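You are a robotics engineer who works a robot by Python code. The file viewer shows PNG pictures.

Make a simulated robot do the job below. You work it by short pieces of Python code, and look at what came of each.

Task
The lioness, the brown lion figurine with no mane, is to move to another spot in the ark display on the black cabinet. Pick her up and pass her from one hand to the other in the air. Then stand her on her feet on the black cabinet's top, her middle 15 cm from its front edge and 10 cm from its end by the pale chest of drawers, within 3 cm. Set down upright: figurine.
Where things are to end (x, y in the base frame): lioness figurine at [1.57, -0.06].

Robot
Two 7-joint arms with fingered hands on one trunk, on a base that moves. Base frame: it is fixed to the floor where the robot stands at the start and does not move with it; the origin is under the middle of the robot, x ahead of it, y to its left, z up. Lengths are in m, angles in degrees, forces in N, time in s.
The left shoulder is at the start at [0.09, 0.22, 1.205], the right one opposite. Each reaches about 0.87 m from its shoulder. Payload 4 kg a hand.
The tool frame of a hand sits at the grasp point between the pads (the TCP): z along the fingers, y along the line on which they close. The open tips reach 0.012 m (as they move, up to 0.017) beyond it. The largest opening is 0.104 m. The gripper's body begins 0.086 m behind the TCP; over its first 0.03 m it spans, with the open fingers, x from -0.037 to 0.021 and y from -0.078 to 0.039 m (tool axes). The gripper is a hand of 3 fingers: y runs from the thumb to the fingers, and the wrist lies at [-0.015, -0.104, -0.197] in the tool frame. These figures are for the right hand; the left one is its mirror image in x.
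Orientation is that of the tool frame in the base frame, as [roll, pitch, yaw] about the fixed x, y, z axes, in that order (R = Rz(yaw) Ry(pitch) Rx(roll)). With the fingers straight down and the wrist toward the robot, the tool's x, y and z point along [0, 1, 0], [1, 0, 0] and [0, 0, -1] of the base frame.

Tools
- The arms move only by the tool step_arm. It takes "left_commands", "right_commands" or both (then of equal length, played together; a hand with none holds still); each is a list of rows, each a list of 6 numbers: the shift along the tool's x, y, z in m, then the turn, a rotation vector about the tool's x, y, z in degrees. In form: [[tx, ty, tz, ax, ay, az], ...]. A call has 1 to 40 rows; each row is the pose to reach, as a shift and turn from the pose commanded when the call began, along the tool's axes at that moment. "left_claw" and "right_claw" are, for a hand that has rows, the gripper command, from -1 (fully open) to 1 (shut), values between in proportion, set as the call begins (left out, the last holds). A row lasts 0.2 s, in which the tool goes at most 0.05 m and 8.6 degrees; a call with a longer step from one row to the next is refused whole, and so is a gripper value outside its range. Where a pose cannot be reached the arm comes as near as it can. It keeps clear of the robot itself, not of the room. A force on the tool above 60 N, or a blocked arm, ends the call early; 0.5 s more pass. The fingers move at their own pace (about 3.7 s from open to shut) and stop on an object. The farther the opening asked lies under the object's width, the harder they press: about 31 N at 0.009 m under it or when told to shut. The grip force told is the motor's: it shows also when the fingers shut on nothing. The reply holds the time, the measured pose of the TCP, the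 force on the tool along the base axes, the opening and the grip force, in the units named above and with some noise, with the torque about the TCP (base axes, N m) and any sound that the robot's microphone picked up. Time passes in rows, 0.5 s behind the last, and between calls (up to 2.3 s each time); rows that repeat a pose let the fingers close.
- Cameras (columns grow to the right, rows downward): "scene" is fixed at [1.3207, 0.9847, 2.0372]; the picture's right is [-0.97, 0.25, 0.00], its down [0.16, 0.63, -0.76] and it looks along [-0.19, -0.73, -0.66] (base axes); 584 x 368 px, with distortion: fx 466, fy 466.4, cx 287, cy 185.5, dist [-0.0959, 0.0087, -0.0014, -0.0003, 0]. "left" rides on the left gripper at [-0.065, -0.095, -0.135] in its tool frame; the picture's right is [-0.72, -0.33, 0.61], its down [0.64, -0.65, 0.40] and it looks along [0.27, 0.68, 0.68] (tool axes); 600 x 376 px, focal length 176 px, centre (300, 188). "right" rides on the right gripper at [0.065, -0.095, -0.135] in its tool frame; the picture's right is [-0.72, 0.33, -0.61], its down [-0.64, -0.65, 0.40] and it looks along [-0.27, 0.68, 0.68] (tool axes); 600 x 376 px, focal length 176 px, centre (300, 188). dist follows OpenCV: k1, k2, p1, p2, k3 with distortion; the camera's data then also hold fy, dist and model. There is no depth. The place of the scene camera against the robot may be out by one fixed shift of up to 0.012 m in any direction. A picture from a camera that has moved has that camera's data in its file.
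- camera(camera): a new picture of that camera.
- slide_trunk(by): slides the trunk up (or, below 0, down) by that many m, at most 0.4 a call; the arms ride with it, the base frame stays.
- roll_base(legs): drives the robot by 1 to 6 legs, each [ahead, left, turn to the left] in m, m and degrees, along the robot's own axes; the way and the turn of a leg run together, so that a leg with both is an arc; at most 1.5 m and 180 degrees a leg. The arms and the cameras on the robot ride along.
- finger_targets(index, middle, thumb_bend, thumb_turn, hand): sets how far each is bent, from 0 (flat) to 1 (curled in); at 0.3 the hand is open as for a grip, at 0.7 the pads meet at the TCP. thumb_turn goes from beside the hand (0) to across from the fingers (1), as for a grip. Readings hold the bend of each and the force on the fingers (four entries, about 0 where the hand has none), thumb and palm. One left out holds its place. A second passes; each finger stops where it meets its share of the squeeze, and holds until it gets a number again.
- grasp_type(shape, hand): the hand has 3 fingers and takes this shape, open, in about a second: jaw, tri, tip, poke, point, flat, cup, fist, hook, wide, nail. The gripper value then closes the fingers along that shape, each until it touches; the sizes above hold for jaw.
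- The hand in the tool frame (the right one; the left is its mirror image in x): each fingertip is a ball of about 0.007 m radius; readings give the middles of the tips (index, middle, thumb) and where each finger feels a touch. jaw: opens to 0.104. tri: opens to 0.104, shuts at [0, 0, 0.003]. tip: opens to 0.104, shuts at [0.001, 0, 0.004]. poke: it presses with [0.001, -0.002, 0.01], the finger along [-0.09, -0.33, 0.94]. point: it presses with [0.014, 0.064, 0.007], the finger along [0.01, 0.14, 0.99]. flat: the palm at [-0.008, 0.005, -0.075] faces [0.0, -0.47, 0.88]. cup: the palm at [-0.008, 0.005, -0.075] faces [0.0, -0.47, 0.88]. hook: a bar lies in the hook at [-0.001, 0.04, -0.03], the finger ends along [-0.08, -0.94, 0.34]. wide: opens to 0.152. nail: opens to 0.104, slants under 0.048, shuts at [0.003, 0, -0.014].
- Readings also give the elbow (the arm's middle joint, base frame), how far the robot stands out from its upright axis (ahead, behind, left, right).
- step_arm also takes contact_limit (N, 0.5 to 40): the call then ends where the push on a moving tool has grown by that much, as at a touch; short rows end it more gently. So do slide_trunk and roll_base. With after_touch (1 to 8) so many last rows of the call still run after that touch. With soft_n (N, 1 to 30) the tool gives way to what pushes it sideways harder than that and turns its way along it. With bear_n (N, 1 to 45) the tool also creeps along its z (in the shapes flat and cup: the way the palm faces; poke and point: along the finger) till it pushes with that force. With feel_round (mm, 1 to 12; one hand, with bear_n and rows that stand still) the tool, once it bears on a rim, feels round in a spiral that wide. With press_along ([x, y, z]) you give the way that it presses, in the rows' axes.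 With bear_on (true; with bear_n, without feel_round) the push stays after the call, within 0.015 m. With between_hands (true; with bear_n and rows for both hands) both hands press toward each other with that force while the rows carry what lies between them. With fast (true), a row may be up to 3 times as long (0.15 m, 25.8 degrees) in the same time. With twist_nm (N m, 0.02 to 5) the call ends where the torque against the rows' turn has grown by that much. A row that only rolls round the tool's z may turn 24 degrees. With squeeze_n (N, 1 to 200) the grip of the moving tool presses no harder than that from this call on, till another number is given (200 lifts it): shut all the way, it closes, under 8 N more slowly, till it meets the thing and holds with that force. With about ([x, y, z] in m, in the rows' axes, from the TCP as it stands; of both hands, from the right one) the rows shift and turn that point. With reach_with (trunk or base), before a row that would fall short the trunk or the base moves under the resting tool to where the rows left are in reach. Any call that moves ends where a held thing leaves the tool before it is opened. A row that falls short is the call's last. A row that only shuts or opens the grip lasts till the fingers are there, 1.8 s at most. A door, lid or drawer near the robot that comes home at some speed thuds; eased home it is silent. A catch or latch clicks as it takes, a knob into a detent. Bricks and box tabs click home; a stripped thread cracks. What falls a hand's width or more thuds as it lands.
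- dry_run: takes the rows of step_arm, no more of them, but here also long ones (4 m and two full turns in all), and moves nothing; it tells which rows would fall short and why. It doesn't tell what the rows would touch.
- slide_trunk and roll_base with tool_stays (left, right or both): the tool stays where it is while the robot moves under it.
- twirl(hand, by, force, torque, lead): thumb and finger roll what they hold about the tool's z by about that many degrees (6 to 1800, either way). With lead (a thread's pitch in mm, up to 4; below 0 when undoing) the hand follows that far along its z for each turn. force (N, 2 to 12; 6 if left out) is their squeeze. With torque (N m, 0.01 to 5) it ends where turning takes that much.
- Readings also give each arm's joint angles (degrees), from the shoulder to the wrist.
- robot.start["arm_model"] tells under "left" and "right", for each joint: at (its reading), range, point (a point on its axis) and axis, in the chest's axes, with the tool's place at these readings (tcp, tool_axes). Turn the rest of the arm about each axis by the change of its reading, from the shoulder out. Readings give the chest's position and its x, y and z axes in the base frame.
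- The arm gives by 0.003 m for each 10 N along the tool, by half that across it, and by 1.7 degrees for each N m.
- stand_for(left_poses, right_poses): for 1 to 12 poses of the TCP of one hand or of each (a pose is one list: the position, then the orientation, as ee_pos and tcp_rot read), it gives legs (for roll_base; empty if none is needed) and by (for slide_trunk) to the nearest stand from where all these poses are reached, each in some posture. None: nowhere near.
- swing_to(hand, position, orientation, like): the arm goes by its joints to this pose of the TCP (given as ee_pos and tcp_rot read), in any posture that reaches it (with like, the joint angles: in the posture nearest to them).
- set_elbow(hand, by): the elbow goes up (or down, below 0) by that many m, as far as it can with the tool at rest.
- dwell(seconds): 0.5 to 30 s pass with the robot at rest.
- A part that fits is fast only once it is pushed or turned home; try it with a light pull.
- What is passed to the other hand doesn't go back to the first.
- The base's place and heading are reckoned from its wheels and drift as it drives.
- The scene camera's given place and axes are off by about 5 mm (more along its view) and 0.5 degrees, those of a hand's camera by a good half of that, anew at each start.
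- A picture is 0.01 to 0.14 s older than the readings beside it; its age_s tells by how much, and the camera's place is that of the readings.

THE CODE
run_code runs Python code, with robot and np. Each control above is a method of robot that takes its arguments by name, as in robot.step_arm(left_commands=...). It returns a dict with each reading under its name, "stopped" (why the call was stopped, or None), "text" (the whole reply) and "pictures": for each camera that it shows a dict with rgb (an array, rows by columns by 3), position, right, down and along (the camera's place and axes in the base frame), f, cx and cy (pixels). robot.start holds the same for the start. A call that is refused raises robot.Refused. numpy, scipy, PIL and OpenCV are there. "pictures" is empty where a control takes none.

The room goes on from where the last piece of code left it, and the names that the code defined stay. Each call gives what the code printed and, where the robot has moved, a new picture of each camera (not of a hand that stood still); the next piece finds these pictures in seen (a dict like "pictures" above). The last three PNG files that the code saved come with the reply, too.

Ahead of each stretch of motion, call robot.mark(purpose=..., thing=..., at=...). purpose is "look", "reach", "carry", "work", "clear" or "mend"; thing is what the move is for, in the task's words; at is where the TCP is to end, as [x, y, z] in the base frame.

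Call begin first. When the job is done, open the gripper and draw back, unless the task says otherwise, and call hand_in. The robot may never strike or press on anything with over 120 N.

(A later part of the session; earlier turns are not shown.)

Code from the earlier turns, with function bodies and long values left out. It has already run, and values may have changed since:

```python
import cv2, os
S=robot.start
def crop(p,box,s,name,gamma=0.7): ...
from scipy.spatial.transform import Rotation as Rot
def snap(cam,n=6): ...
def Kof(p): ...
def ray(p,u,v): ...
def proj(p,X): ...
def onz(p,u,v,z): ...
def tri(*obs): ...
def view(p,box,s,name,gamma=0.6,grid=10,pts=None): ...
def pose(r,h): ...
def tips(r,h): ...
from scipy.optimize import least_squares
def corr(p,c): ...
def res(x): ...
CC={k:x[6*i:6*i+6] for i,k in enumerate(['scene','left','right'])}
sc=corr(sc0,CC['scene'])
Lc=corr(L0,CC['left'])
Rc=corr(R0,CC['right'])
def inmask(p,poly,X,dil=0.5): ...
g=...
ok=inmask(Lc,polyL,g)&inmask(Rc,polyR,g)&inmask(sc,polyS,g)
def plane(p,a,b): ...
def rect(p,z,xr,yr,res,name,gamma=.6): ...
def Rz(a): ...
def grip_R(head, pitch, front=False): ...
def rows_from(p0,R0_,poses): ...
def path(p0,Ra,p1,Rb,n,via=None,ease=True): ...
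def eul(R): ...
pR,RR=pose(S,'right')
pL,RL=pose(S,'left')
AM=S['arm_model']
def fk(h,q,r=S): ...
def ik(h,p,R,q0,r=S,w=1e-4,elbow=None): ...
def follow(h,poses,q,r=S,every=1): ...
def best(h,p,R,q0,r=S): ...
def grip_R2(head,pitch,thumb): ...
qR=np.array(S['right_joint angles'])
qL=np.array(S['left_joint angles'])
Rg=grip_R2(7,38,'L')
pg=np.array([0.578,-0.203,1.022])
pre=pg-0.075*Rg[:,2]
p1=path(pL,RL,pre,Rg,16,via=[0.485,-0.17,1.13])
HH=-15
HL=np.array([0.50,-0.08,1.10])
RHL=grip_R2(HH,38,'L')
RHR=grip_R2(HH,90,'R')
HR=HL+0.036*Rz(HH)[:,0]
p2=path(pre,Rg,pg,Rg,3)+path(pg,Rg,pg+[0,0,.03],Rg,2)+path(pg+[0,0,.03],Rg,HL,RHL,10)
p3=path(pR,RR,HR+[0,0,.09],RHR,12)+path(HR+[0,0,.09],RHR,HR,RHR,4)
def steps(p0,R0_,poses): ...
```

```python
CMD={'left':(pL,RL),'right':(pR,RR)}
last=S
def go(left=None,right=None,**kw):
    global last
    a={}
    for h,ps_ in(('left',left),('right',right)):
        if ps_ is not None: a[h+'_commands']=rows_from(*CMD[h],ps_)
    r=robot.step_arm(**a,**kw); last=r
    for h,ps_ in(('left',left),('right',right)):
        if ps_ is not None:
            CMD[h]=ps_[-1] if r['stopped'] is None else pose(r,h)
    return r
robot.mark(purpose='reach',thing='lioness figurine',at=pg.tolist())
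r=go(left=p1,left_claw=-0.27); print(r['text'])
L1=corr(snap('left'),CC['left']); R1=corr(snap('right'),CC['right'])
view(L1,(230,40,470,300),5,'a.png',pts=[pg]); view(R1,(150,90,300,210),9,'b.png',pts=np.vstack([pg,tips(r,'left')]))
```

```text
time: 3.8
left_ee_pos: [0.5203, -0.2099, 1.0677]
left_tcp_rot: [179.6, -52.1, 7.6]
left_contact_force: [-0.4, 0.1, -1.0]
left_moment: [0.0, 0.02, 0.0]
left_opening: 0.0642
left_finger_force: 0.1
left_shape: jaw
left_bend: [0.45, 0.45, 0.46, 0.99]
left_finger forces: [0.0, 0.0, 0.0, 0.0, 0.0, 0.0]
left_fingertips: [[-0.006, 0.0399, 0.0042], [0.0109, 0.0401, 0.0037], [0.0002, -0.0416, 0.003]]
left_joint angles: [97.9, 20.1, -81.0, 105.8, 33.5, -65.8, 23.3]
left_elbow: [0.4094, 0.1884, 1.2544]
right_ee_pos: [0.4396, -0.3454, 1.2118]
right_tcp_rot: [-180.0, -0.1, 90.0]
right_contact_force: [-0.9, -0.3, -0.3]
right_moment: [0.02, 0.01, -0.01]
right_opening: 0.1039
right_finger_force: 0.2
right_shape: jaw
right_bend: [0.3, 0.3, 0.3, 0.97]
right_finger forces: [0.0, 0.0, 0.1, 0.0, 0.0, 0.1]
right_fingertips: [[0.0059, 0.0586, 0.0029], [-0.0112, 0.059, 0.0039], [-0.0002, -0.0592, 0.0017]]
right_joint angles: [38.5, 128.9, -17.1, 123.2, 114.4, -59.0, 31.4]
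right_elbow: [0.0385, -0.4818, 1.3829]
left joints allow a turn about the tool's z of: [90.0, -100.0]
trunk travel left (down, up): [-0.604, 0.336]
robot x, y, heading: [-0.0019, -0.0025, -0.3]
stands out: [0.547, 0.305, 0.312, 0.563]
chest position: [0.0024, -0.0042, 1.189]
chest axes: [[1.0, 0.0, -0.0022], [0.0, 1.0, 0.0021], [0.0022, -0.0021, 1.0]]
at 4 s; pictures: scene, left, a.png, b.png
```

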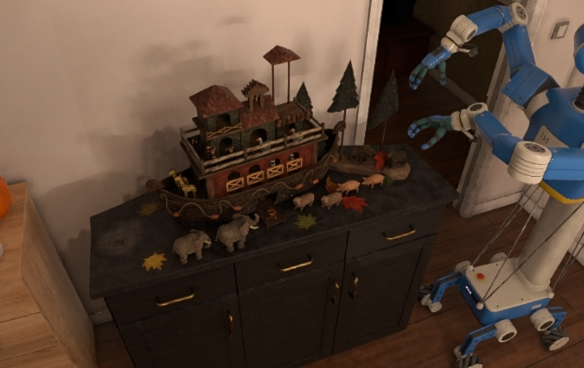

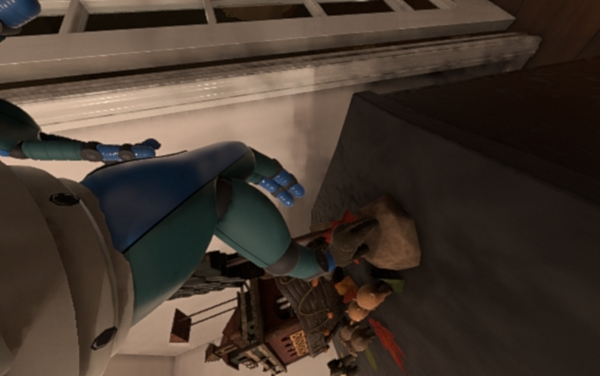

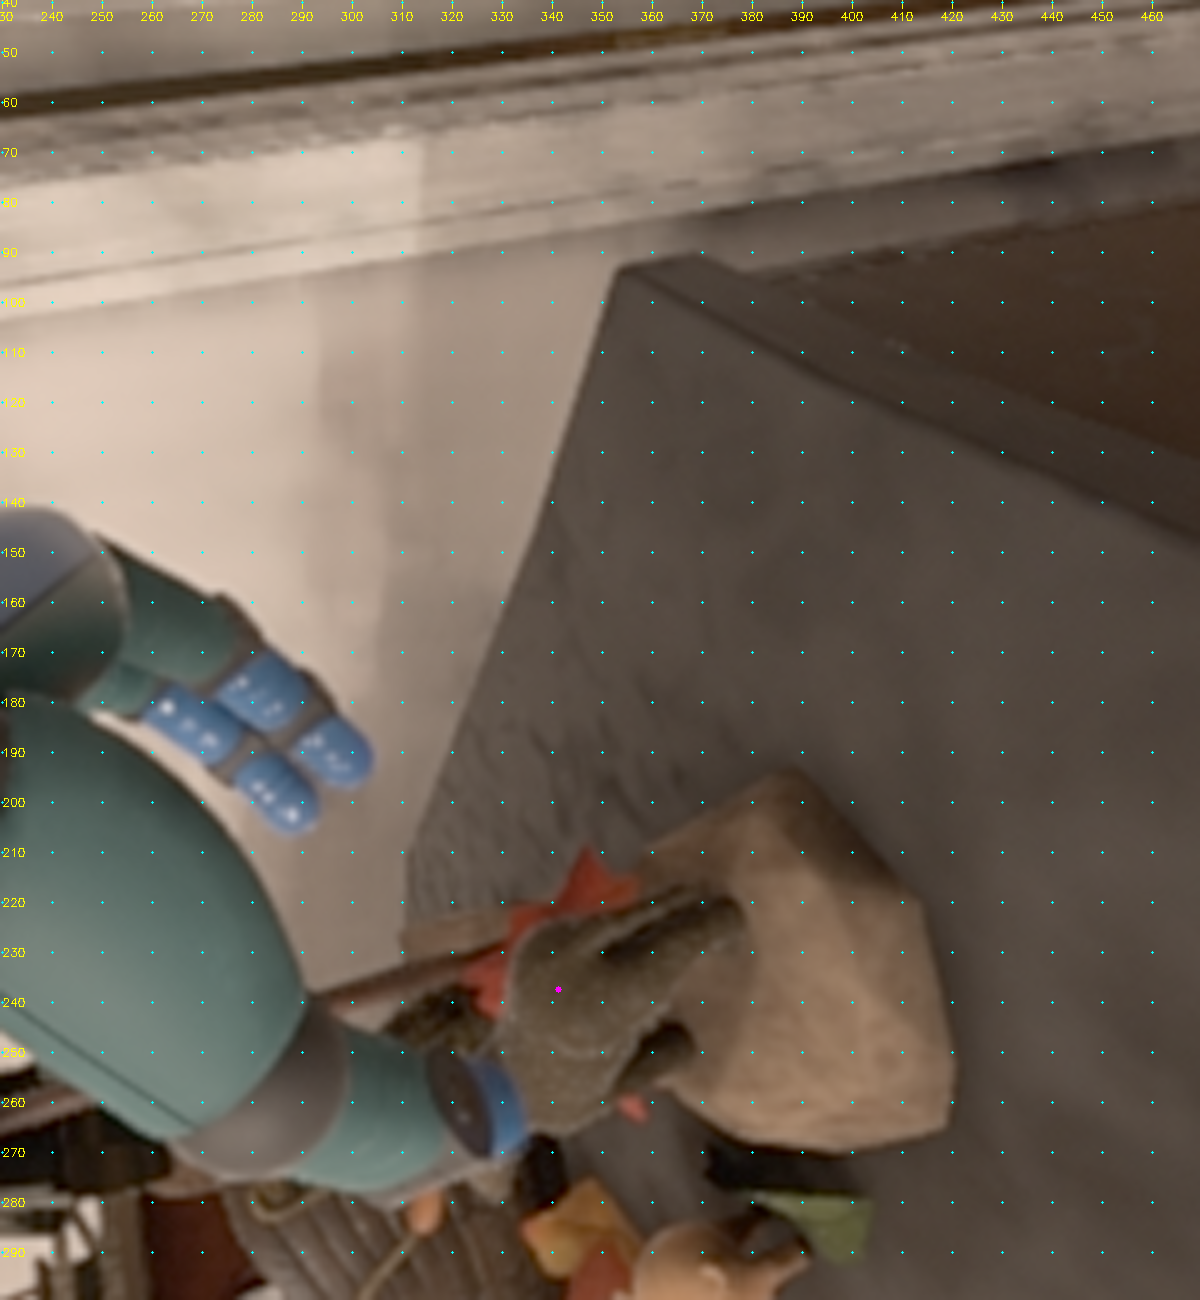

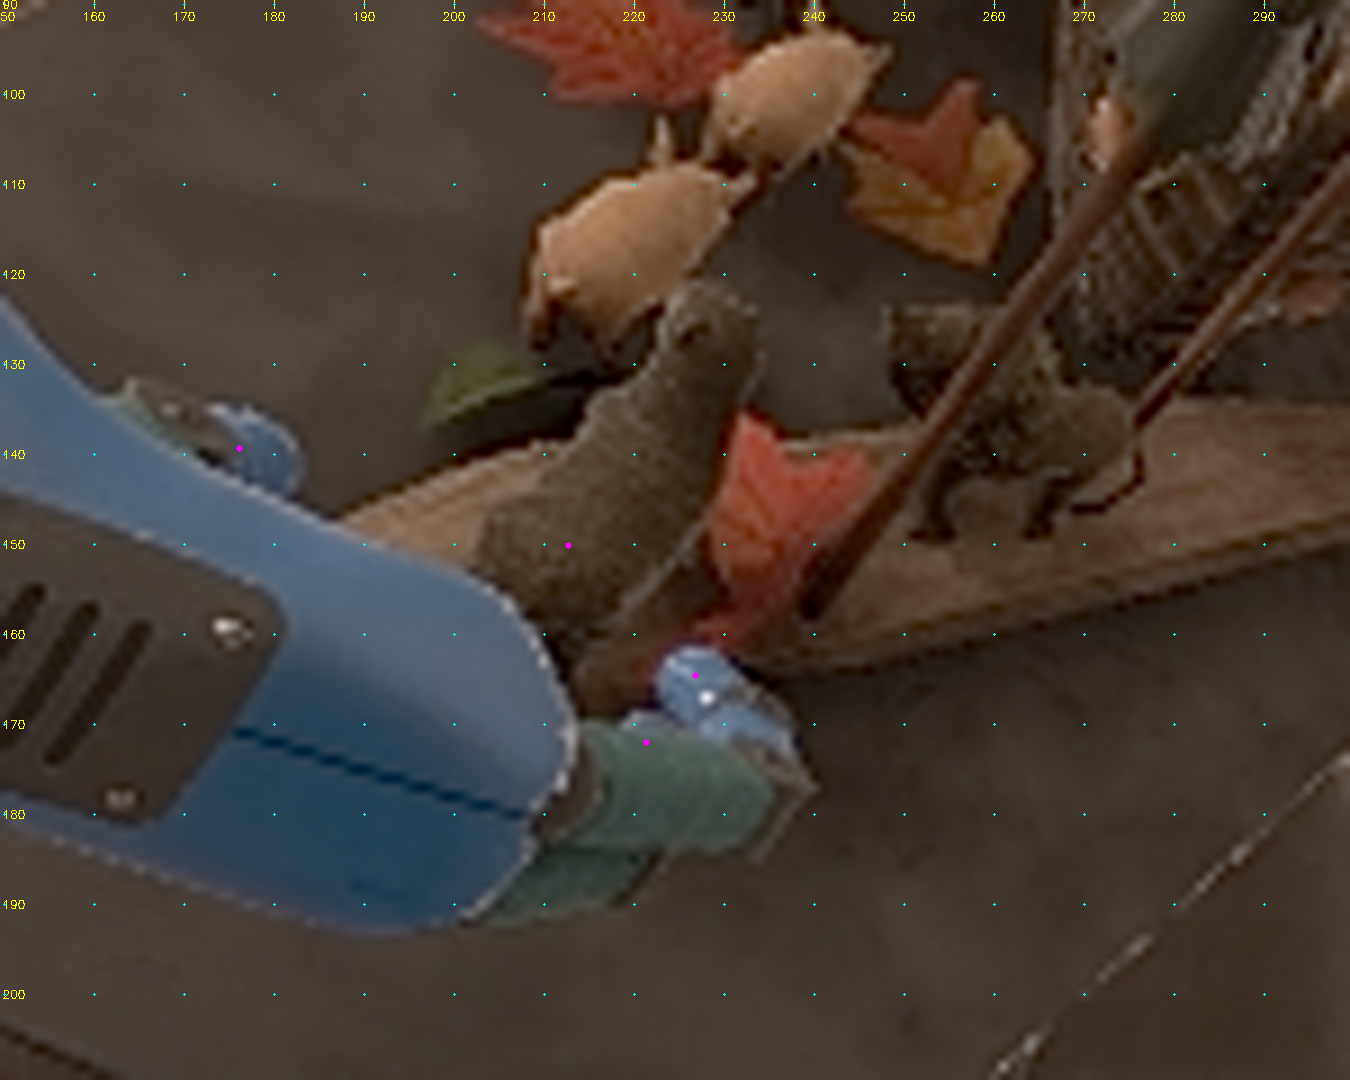

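```python
def upright(p,target,fov=0.16,n=900):
    o=np.array(p['position']);a=np.array(target)-o;d=np.linalg.norm(a);a/=d
    rt=np.cross(a,[0,0,1]);rt/=np.linalg.norm(rt);dn=np.cross(a,rt);f=n*d/fov
    u,v=np.meshgrid(np.arange(n),np.arange(n))
    D=(a+((u-n/2)/f)[...,None]*rt+((v-n/2)/f)[...,None]*dn).reshape(-1,3)
    uv=proj(p,o+D).astype(np.float32).reshape(n,n,2)
    im=cv2.remap(p['rgb'].astype(np.float32),uv[...,0],uv[...,1],cv2.INTER_CUBIC)
    return dict(position=o,right=rt,down=dn,along=a,f=f,cx=n/2,cy=n/2,rgb=im)
polyL1=np.array([(329,248),(330.5,240),(331,231),(335,226),(342,223),(350,222),(358,219),(366,216),(374,218),(378,221),(379.5,227),(370,229),(364,236),(362,242),(367,245),(369,251),(364,255),(355,259),(351,263),(343,267),(335,266),(325,272),(305,275),(305,250)])
print('c2',proj(L1,[0.4763,-0.3479,0.95]),'slab',proj(L1,[0.5454,-0.2253,0.9557]),'bead',proj(L1,[0.8341,-0.2078,1.0391]),'tail',proj(L1,[0.6731,-0.1404,0.9829]))
print('leaf tip',tri((Lc,494,120),(Rc,224,168.5),(L1,347,209)))
print('front foot',tri((sc,390,167),(Lc,436,139),(L1,367,250)))
print('hind foot',tri((Lc,474,152),(Rc,202,165),(L1,377,225)))
ok2=ok&inmask(L1,polyL1,g); V=g[ok2]
for xx in np.arange(.556,.66,.006):
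    s=V[np.abs(V[:,0]-xx)<.001]
    if len(s): print(round(xx,3),'y',s[:,1].min().round(3),s[:,1].max().round(3),'z',s[:,2].min().round(3),s[:,2].max().round(3),[(zz,s[np.abs(s[:,2]-zz)<.001][:,1].min().round(3).item(),s[np.abs(s[:,2]-zz)<.001][:,1].max().round(3).item()) for zz in(1.0,1.01,1.02,1.03) if (np.abs(s[:,2]-zz)<.001).any()])
ax=[[xx,-0.203+(xx-.578)*.12,zz] for xx in(0.56,0.578,0.596,0.614,0.632) for zz in (1.0,1.02,1.04)]
U=upright(L1,[.595,-.2,1.015]); view(U,(0,0,900,900),1,'a.png',gamma=.5,grid=100,pts=ax)
U=upright(Lc,[.595,-.2,1.015]); view(U,(0,0,900,900),1,'b.png',gamma=.5,grid=100,pts=ax)
U=upright(sc,[.595,-.2,1.015]); view(U,(0,0,900,900),1,'c.png',gamma=.5,grid=100,pts=ax)
```

```text
c2 [[352.61964257  94.84896067]] slab [[385.09224047 194.30480044]] bead [[314.34124044 281.53268478]] tail [[372.47996359 292.53289985]]
leaf tip (array([ 0.5807, -0.2396,  0.9943]), [[-0.7, 0.8], [0.1, 0.0], [-0.6, -0.3]])
front foot (array([ 0.6223, -0.1895,  0.9793]), [[0.2, 0.0], [-1.0, 0.2], [-0.5, -0.9]])
hind foot (array([ 0.5671, -0.2005,  0.9758]), [[0.4, 0.8], [0.5, -0.8], [0.0, -0.9]])
0.556 y -0.21 -0.198 z 0.984 1.014 [(1.0, -0.208, -0.2), (1.01, -0.208, -0.2)]
0.562 y -0.212 -0.19 z 0.976 1.028 [(1.0, -0.212, -0.192), (1.01, -0.212, -0.19), (1.02, -0.21, -0.192)]
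0.568 y -0.216 -0.186 z 0.972 1.036 [(1.0, -0.214, -0.192), (1.01, -0.216, -0.186), (1.02, -0.214, -0.188), (1.03, -0.212, -0.188)]
0.574 y -0.218 -0.184 z 0.972 1.042 [(1.0, -0.216, -0.192), (1.01, -0.218, -0.188), (1.02, -0.218, -0.186), (1.03, -0.214, -0.188)]
0.58 y -0.22 -0.186 z 0.97 1.048 [(1.0, -0.218, -0.192), (1.01, -0.22, -0.188), (1.02, -0.22, -0.186), (1.03, -0.216, -0.188)]
0.586 y -0.22 -0.184 z 0.97 1.052 [(1.0, -0.218, -0.194), (1.01, -0.22, -0.188), (1.02, -0.22, -0.186), (1.03, -0.214, -0.188)]
0.592 y -0.22 -0.184 z 0.974 1.054 [(1.0, -0.218, -0.192), (1.01, -0.218, -0.186), (1.02, -0.22, -0.184), (1.03, -0.214, -0.186)]
0.598 y -0.22 -0.182 z 0.96 1.052 [(1.0, -0.218, -0.19), (1.01, -0.218, -0.186), (1.02, -0.22, -0.184), (1.03, -0.212, -0.186)]
0.604 y -0.22 -0.18 z 0.964 1.054 [(1.0, -0.216, -0.182), (1.01, -0.218, -0.182), (1.02, -0.22, -0.182), (1.03, -0.21, -0.184)]
0.61 y -0.218 -0.18 z 0.962 1.054 [(1.0, -0.216, -0.182), (1.01, -0.218, -0.18), (1.02, -0.218, -0.182), (1.03, -0.21, -0.182)]
0.616 y -0.218 -0.178 z 0.964 1.058 [(1.0, -0.216, -0.182), (1.01, -0.216, -0.18), (1.02, -0.216, -0.18), (1.03, -0.21, -0.182)]
0.622 y -0.216 -0.182 z 0.966 1.062 [(1.0, -0.216, -0.182), (1.01, -0.214, -0.182), (1.02, -0.214, -0.182), (1.03, -0.21, -0.184)]
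0.628 y -0.214 -0.182 z 0.974 1.064 [(1.0, -0.214, -0.186), (1.01, -0.212, -0.186), (1.02, -0.21, -0.186), (1.03, -0.208, -0.186)]
0.634 y -0.21 -0.184 z 0.984 1.062 [(1.0, -0.21, -0.19), (1.01, -0.21, -0.19), (1.02, -0.208, -0.19), (1.03, -0.206, -0.19)]
0.64 y -0.204 -0.184 z 0.994 1.06 [(1.0, -0.198, -0.194), (1.01, -0.2, -0.194), (1.02, -0.202, -0.194), (1.03, -0.202, -0.19)]
0.646 y -0.194 -0.186 z 1.028 1.054 [(1.03, -0.192, -0.19)]
at 4 s; pictures: a.png, b.png, c.png
```

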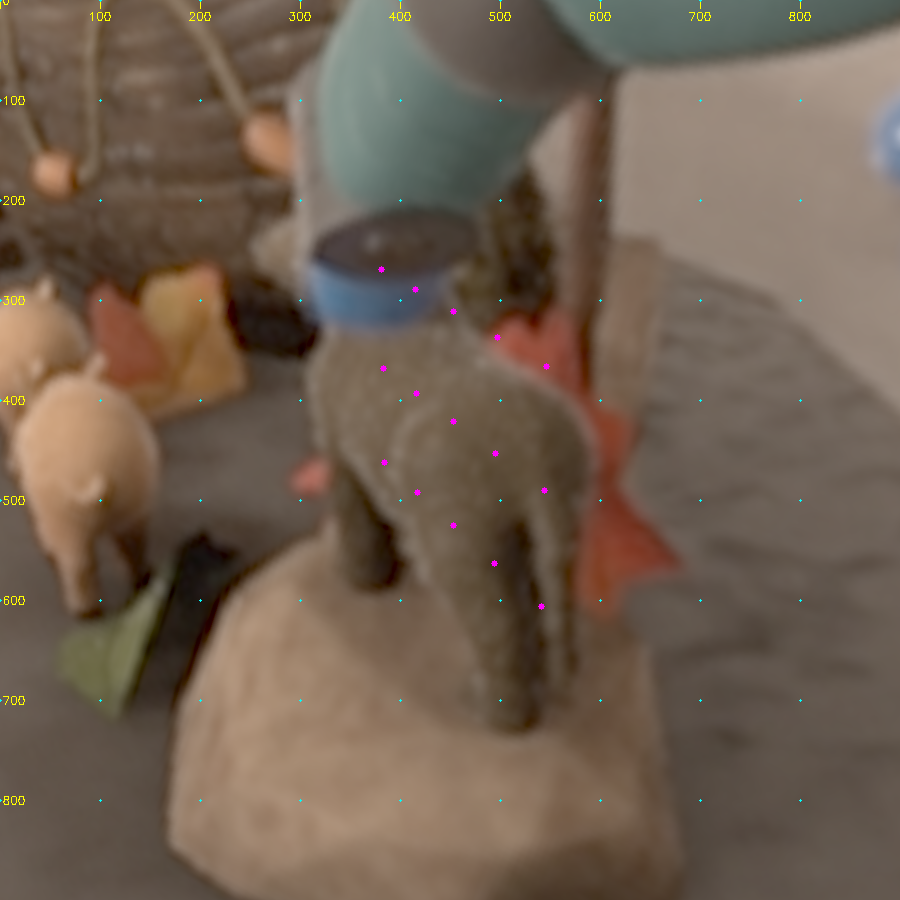

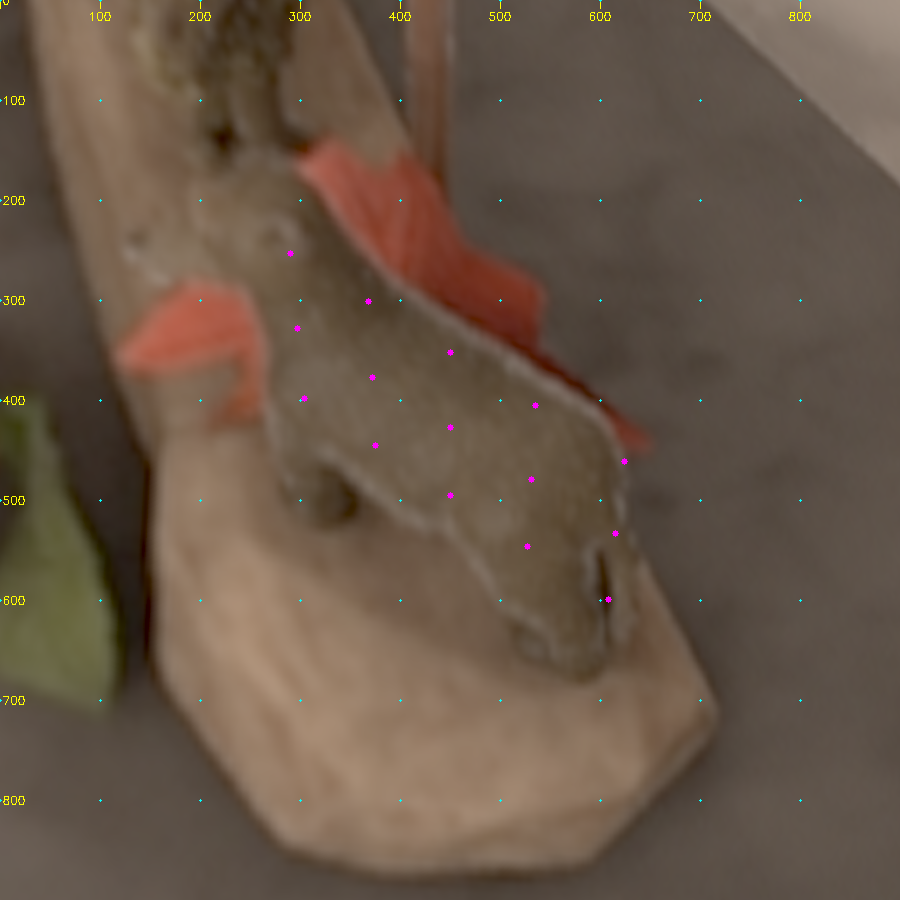

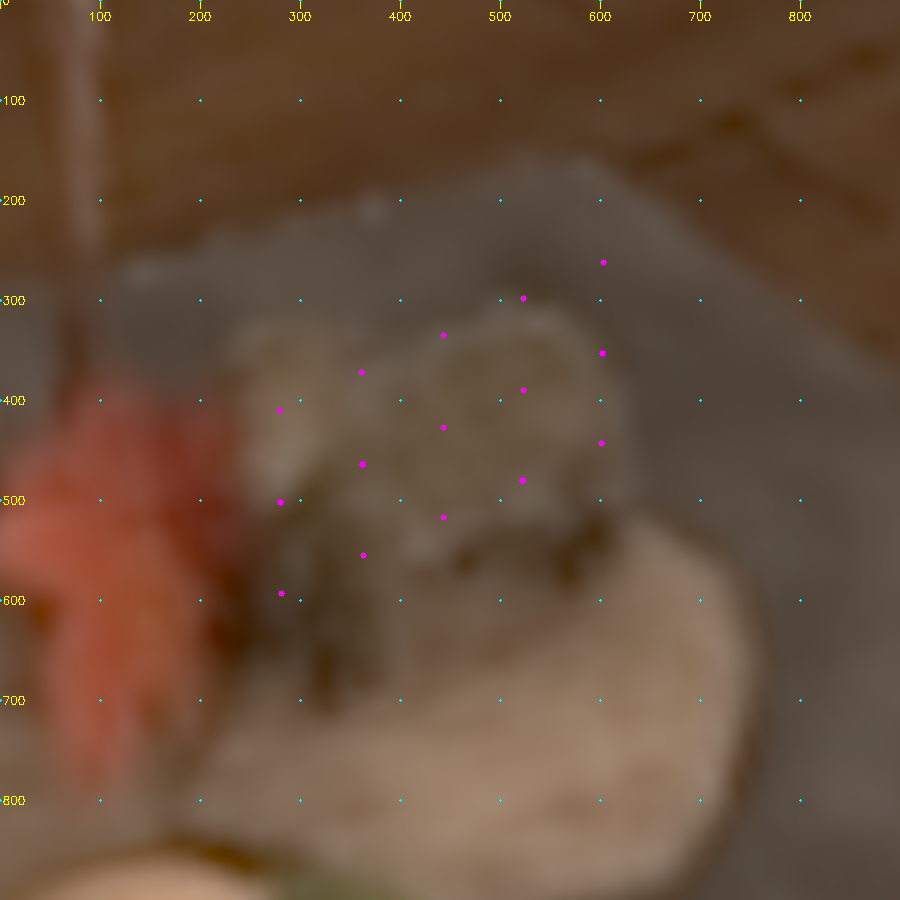

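```python
print('nose',tri((Lc,408,113),(L1,326,279)))
Rg=grip_R2(9,38,'L'); pg=np.array([0.5775,-0.2035,1.019])
robot.mark(purpose='reach',thing='lioness figurine',at=pg.tolist())
r=go(left=path(*CMD['left'],pg,Rg,7)); print(r['text'][:600])
L2=corr(snap('left'),CC['left']); R2=corr(snap('right'),CC['right']); s2=corr(snap('scene'),CC['scene'])
for p,n in((L2,'a'),(R2,'b'),(s2,'c')):
    view(upright(p,[.595,-.2,1.015],.2),(0,0,900,900),1,n+'.png',gamma=.5,grid=100,pts=tips(r,'left'))
```

```text
nose (array([ 0.6482, -0.1757,  1.0456]), [[0.5, -0.6], [0.5, 0.6]])
time: 6.4
left_ee_pos: [0.5766, -0.201, 1.0202]
left_tcp_rot: [-179.7, -51.9, 8.7]
left_contact_force: [-0.1, 0.2, -0.2]
left_moment: [0.03, -0.04, 0.0]
left_opening: 0.0642
left_finger_force: 0.1
left_shape: jaw
left_bend: [0.45, 0.45, 0.46, 0.99]
left_finger forces: [0.0, 0.0, 0.0, 0.1, 0.1, 0.1]
left_fingertips: [[-0.006, 0.0399, 0.0042], [0.0109, 0.0401, 0.0037], [0.0002, -0.0416, 0.003]]
left_joint angles: [92.6, 19.2, -84.6, 96.7, 29.2, -58.3, 21.2]
left_elbow: [0.4132, 0.1922, 1.2221]
right_ee_pos: [0.4394, -0.3452, 1.2118]
right_tcp_rot: [-180.0, -0.1, 90.0]
right_contact_force: [-0.2,
at 6 s; pictures: scene, left, a.png, b.png, c.png
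```

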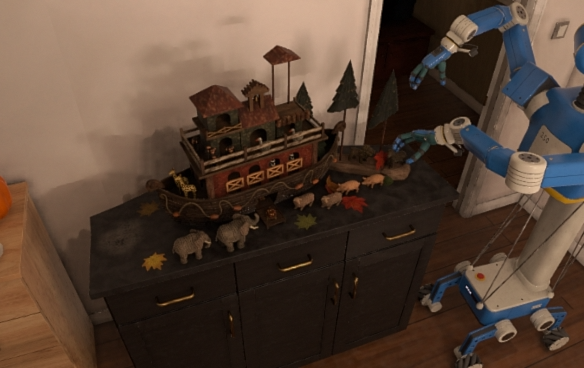

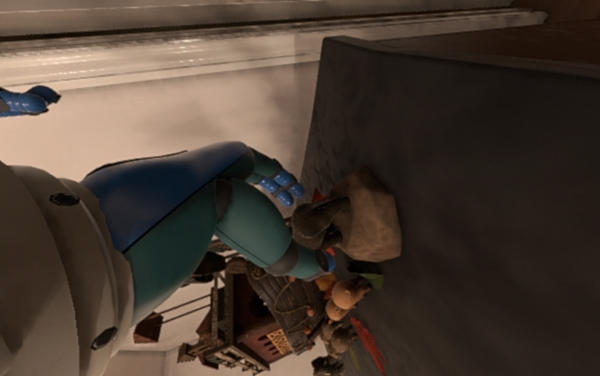

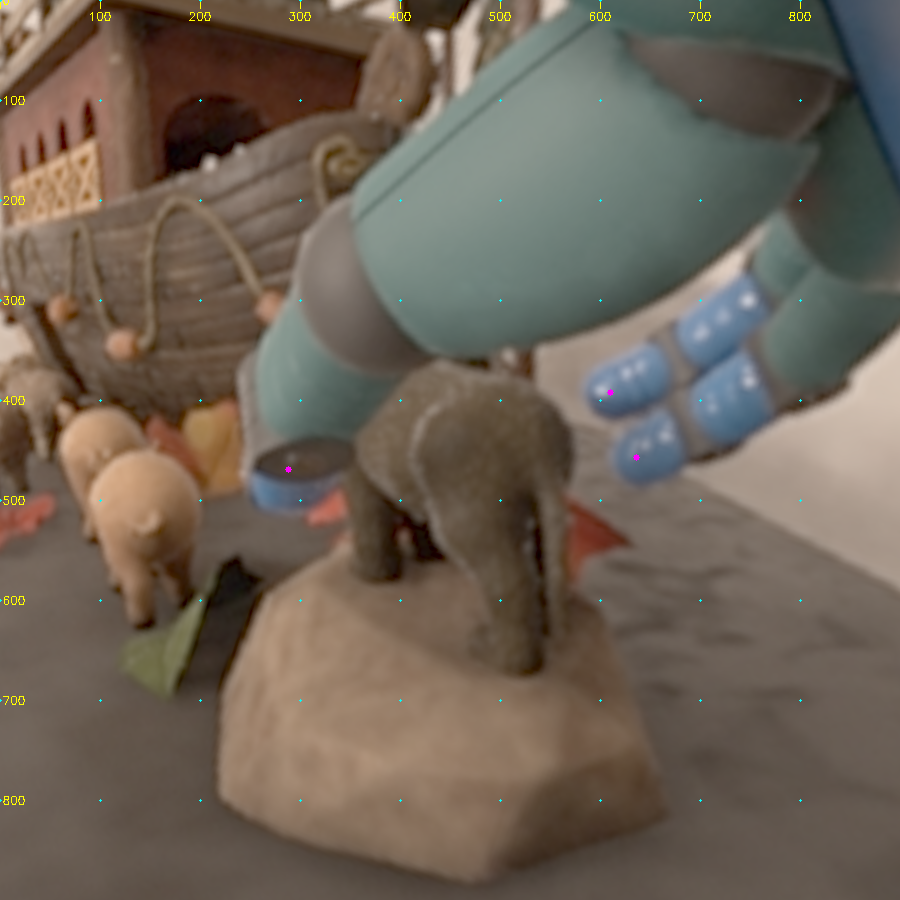

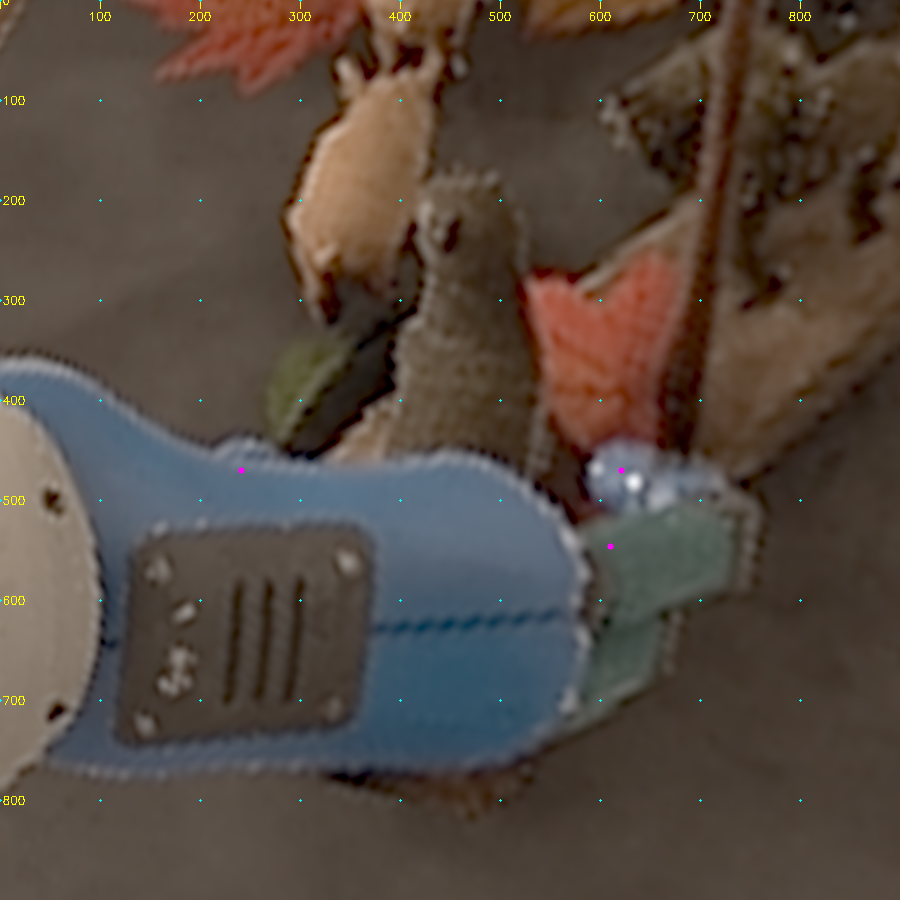

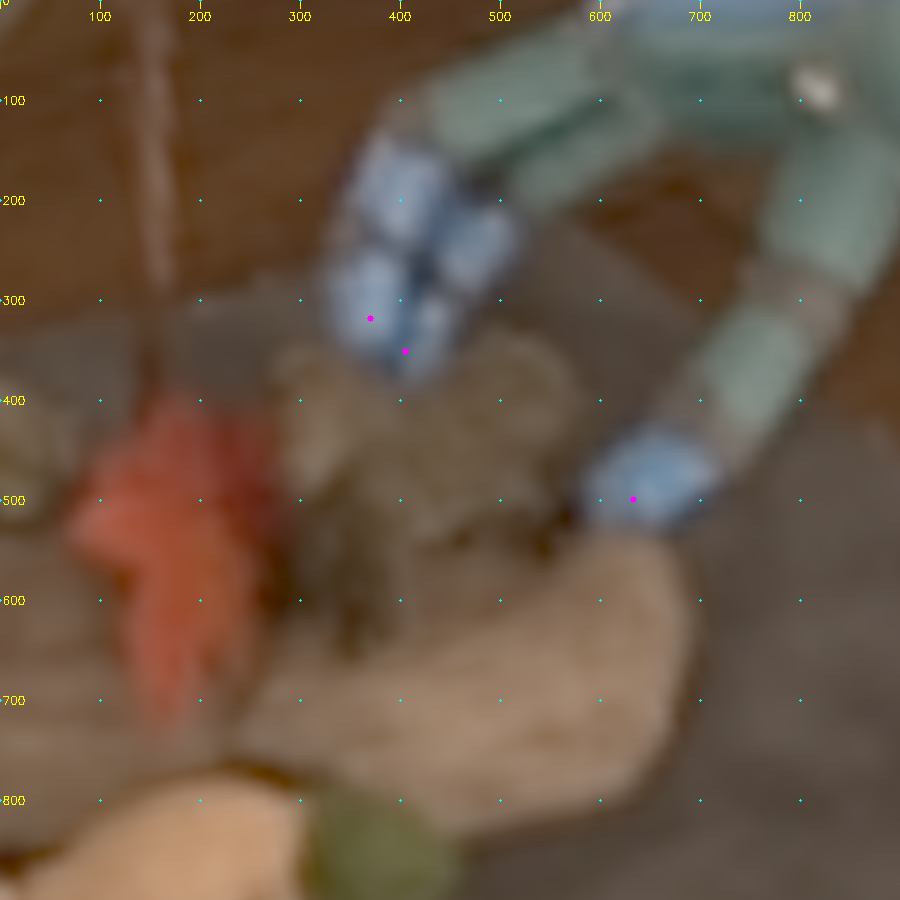

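```python
pg2=pg+np.array([0.0005,-0.0035,-0.001])
robot.mark(purpose='reach',thing='lioness figurine',at=[0.577,-0.2045,1.019])
r=go(left=path(*CMD['left'],pg2,Rg,2)+[(pg2,Rg)]*6,left_claw=1,squeeze_n=16); print(r['text'][:800])
L3=corr(snap('left'),CC['left']); R3=corr(snap('right'),CC['right']); s3=corr(snap('scene'),CC['scene'])
for p,n in((L3,'a'),(R3,'b'),(s3,'c')):
    view(upright(p,[.595,-.2,1.015],.2),(0,0,900,900),1,n+'.png',gamma=.5,grid=100,pts=tips(r,'left'))
rgrip=r
```

```text
time: 8.5
left_ee_pos: [0.5772, -0.2053, 1.0199]
left_tcp_rot: [-179.7, -51.9, 8.7]
left_contact_force: [0.2, 0.3, 1.1]
left_mean force: [0.07, -0.22, 0.16]
left_moment: [-0.02, 0.0, -0.01]
left_opening: 0.0284
left_finger_force: 16.2
left_shape: jaw
left_bend: [0.61, 0.62, 0.58, 1.0]
left_finger forces: [9.4, 4.1, 0.0, 0.0, 13.0, 0.1]
left_fingertips: [[-0.005, 0.0192, 0.0042], [0.0098, 0.019, 0.0034], [0.0001, -0.0221, 0.0018]]
left_touch: [[-0.0052, 0.0152, 0.0033], [0.0088, 0.0137, 0.0045], [0.0002, -0.0171, 0.0007]]
left_joint angles: [93.1, 18.3, -85.0, 95.5, 29.4, -57.9, 21.5]
left_elbow: [0.4104, 0.1896, 1.2237]
right_ee_pos: [0.4394, -0.3454, 1.2117]
right_tcp_rot: [-180.0, -0.1, 90.0]
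right_contact_force: [-0.5, 0.8, 0.3]
right_mean force: [-0.07, 0.02, 0.19]
right_moment: [-0.01
at 9 s; pictures: scene, left, a.png, b.png, c.png
```

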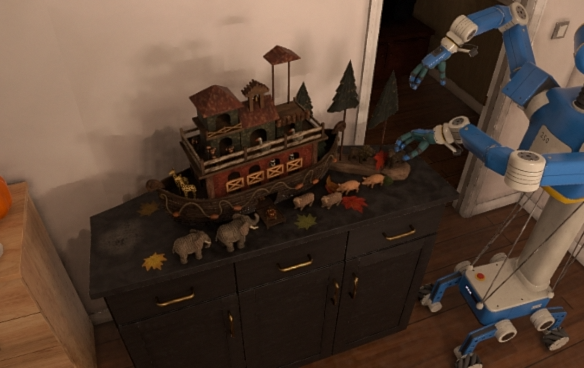

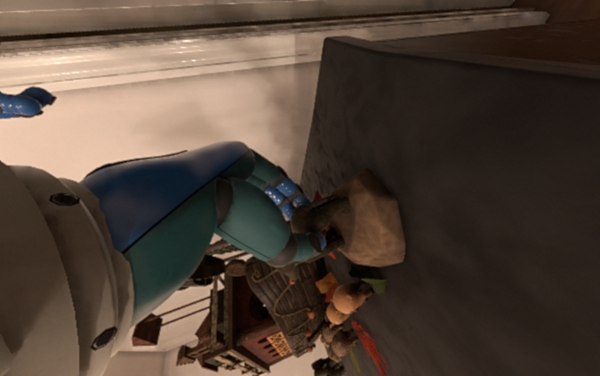

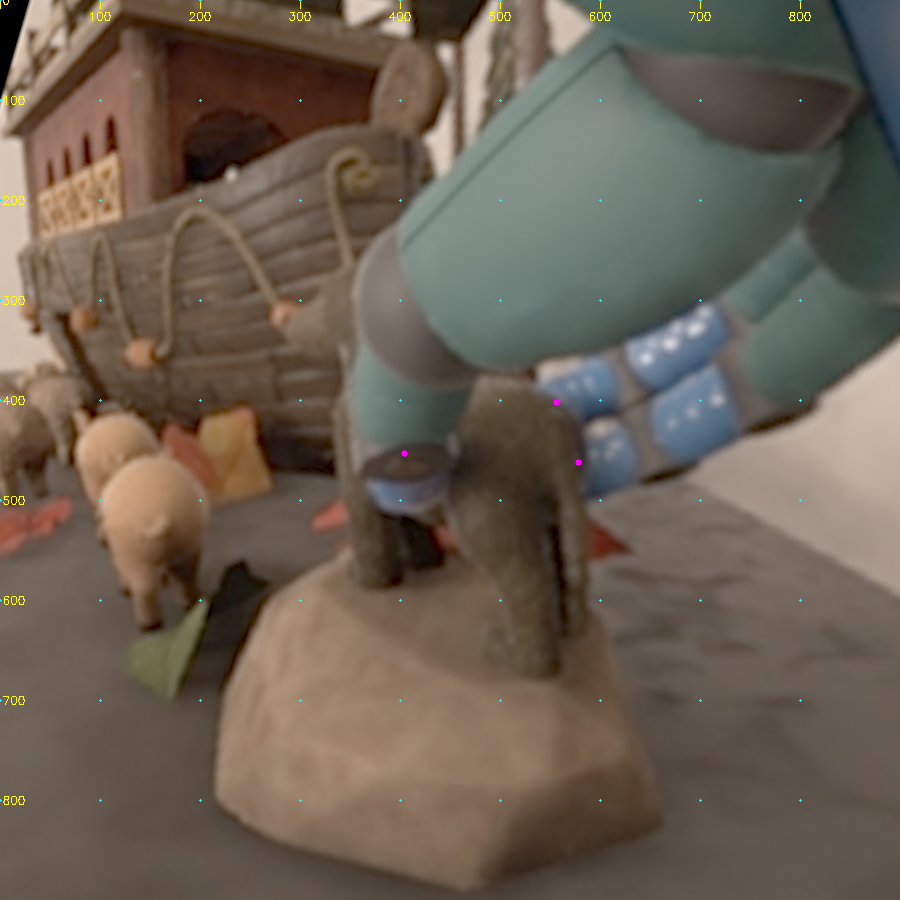

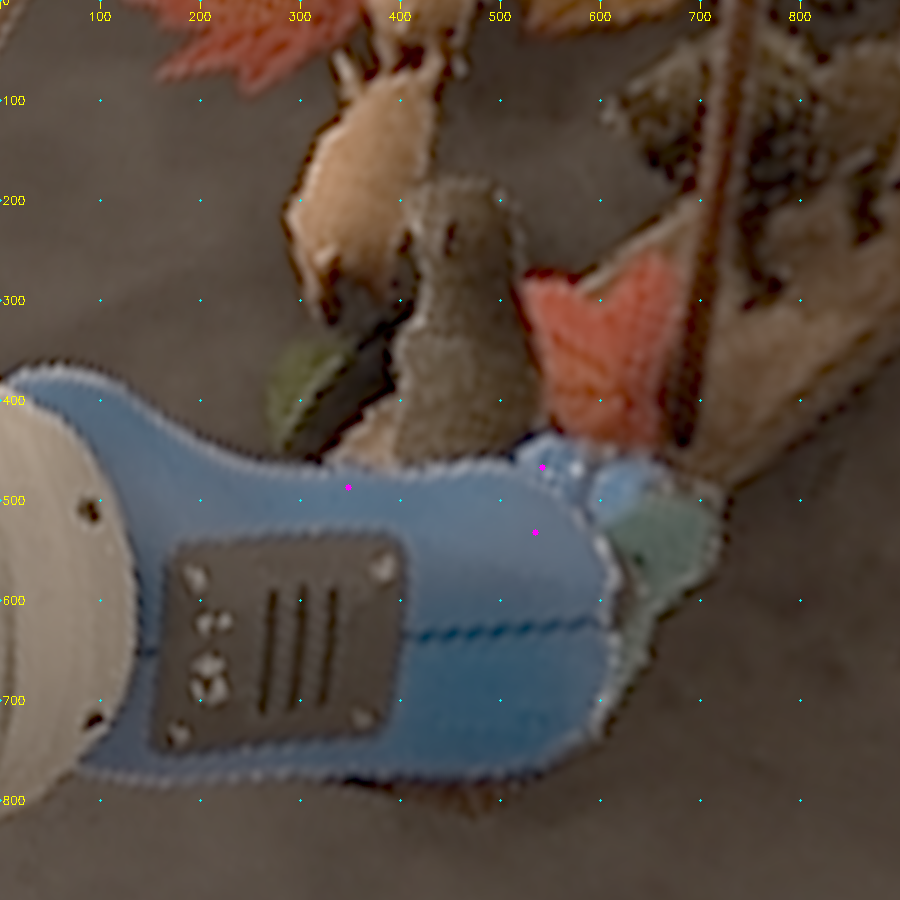

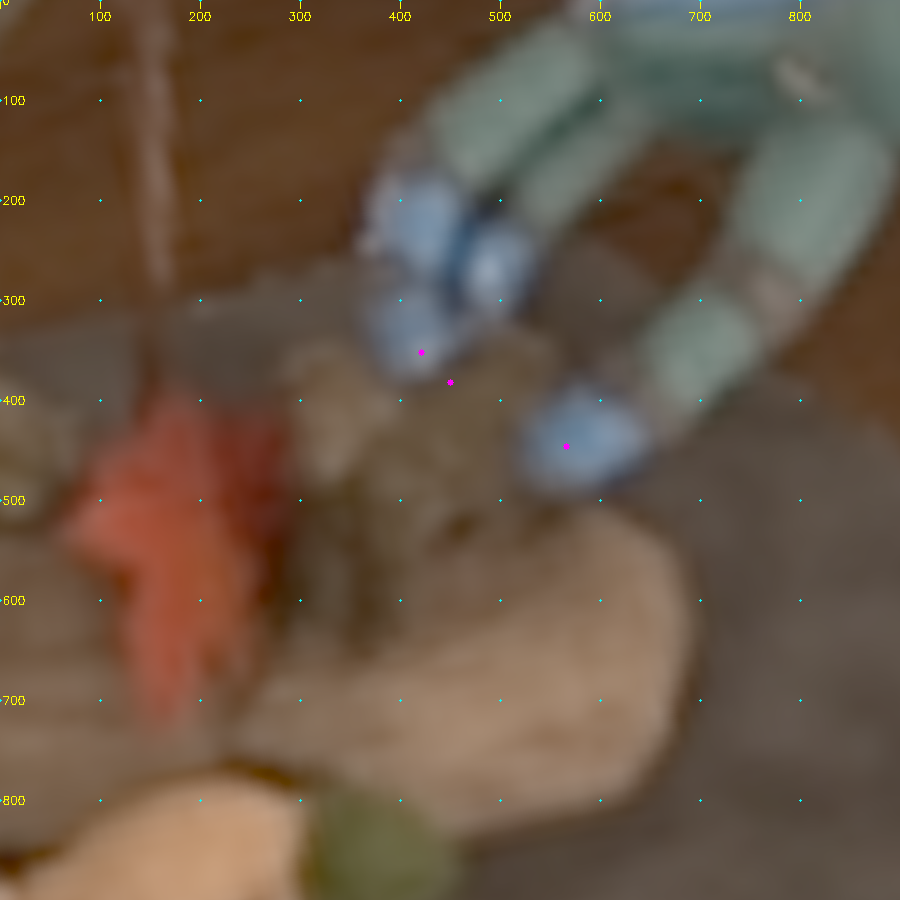

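```python
HH=-15; HL=np.array([0.50,-0.09,1.09]); RHL=grip_R2(HH,38,'L'); RHR=grip_R2(HH+5,90,'R'); HR=HL+0.036*Rz(HH+5)[:,0]
pa,Ra=CMD['left']; up=pa+[0,0.001,0.028]
pl=[(pa+[0,0,.006],Ra),(pa+[0,0,.016],Ra),(up,Ra)]+path(up,Ra,HL,RHL,13,via=up+[-0.012,0.02,0.04])
pr=path(*CMD['right'],HR+[0,0,.08],RHR,16,via=[0.48,-0.22,1.235])
print(steps(*CMD['left'],pl),steps(*CMD['right'],pr))
d=robot.dry_run(left_commands=rows_from(*CMD['left'],pl),right_commands=rows_from(*CMD['right'],pr));print(d['text'])
for a,b in zip(pl,pr): print(a[0].round(3),b[0].round(3))
if 'every row' in d['text']:
    robot.mark(purpose='carry',thing='lioness figurine',at=HL.tolist())
    r=go(left=pl,right=pr,right_claw=-0.27); print(r['text'])
    L4=corr(snap('left'),CC['left']); R4=corr(snap('right'),CC['right']); s4=corr(snap('scene'),CC['scene'])
    for p,n in((L4,'a'),(R4,'b'),(s4,'c')):
        view(upright(p,HL+[.02,0,0],.2),(0,0,900,900),1,n+'.png',gamma=.5,grid=100,pts=np.vstack([tips(r,'left'),HR]))
```

```text
(np.float64(0.01613058417654267), np.float64(2.30496131087847)) (np.float64(0.021127416527810628), np.float64(6.230472799808034))
every row is in reach
left fingertips at the last pose, as now bent (base frame): [[0.495, -0.107, 1.084], [0.503, -0.11, 1.098], [0.506, -0.068, 1.089]]
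right fingertips at the last pose, as now bent (base frame): [[0.538, -0.036, 1.168], [0.555, -0.038, 1.167], [0.524, -0.153, 1.17]]
[ 0.578 -0.207  1.024] [ 0.443 -0.336  1.213]
[ 0.578 -0.207  1.034] [ 0.446 -0.324  1.215]
[ 0.578 -0.206  1.046] [ 0.451 -0.31   1.216]
[ 0.577 -0.204  1.05 ] [ 0.457 -0.294  1.217]
[ 0.575 -0.201  1.054] [ 0.463 -0.277  1.218]
[ 0.572 -0.196  1.059] [ 0.469 -0.259  1.217]
[ 0.568 -0.19   1.065] [ 0.476 -0.24   1.216]
[ 0.563 -0.182  1.07 ] [ 0.484 -0.22   1.213]
[ 0.556 -0.172  1.075] [ 0.491 -0.201  1.209]
[ 0.549 -0.161  1.079] [ 0.499 -0.182  1.204]
[ 0.54  -0.149  1.083] [ 0.506 -0.164  1.199]
[ 0.531 -0.136  1.085] [ 0.514 -0.147  1.193]
[ 0.522 -0.123  1.087] [ 0.52  -0.131  1.186]
[ 0.514 -0.11   1.089] [ 0.526 -0.117  1.18 ]
[ 0.506 -0.099  1.09 ] [ 0.531 -0.105  1.175]
[ 0.5  -0.09  1.09] [ 0.535 -0.096  1.17 ]
time: 13.3
left_ee_pos: [0.5009, -0.0872, 1.0894]
left_tcp_rot: [179.7, -51.9, -14.6]
left_contact_force: [-0.3, 0.7, -1.0]
left_moment: [-0.01, 0.02, -0.01]
left_opening: 0.0269
left_finger_force: 16.3
left_shape: jaw
left_bend: [0.61, 0.62, 0.58, 1.0]
left_finger forces: [9.7, 3.7, 0.0, 0.1, 13.2, 0.1]
left_fingertips: [[-0.0066, 0.0192, 0.004], [0.012, 0.018, 0.004], [0.0003, -0.0218, 0.002]]
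left_touch: [[-0.0052, 0.0158, 0.0042], [0.0087, 0.0125, 0.0054], [0.0004, -0.0169, 0.0009]]
left_joint angles: [94.5, 53.1, -82.5, 127.6, 43.0, -36.1, 2.8]
left_elbow: [0.3619, 0.3665, 1.284]
right_ee_pos: [0.5344, -0.0959, 1.171]
right_tcp_rot: [-179.9, 0.0, 170.0]
right_contact_force: [-0.5, 0.2, 0.1]
right_moment: [0.02, 0.01, 0.03]
right_opening: 0.0682
right_finger_force: 0.0
right_shape: jaw
right_bend: [0.44, 0.45, 0.44, 1.0]
right_finger forces: [0.1, 0.0, 0.0, 0.1, 0.0, 0.1]
right_fingertips: [[0.0065, 0.0403, 0.0046], [-0.0114, 0.04, 0.0038], [-0.0012, -0.0414, 0.0032]]
right_joint angles: [70.8, 52.2, -31.2, 97.1, 102.5, -89.5, -19.6]
right_elbow: [0.3538, -0.4017, 1.1922]
left joints allow a turn about the tool's z of: [160.0, -150.0]
right joints allow a turn about the tool's z of: [220.0, -120.0]
trunk travel left (down, up): [-0.604, 0.336]
robot x, y, heading: [-0.0019, -0.0025, -0.3]
stands out: [0.588, 0.304, 0.434, 0.485]
chest position: [0.0039, 0.0002, 1.1888]
chest axes: [[1.0, 0.0001, -0.0029], [-0.0001, 1.0, 0.0006], [0.0029, -0.0006, 1.0]]
at 13 s; pictures: scene, right, left, a.png, b.png, c.png
```

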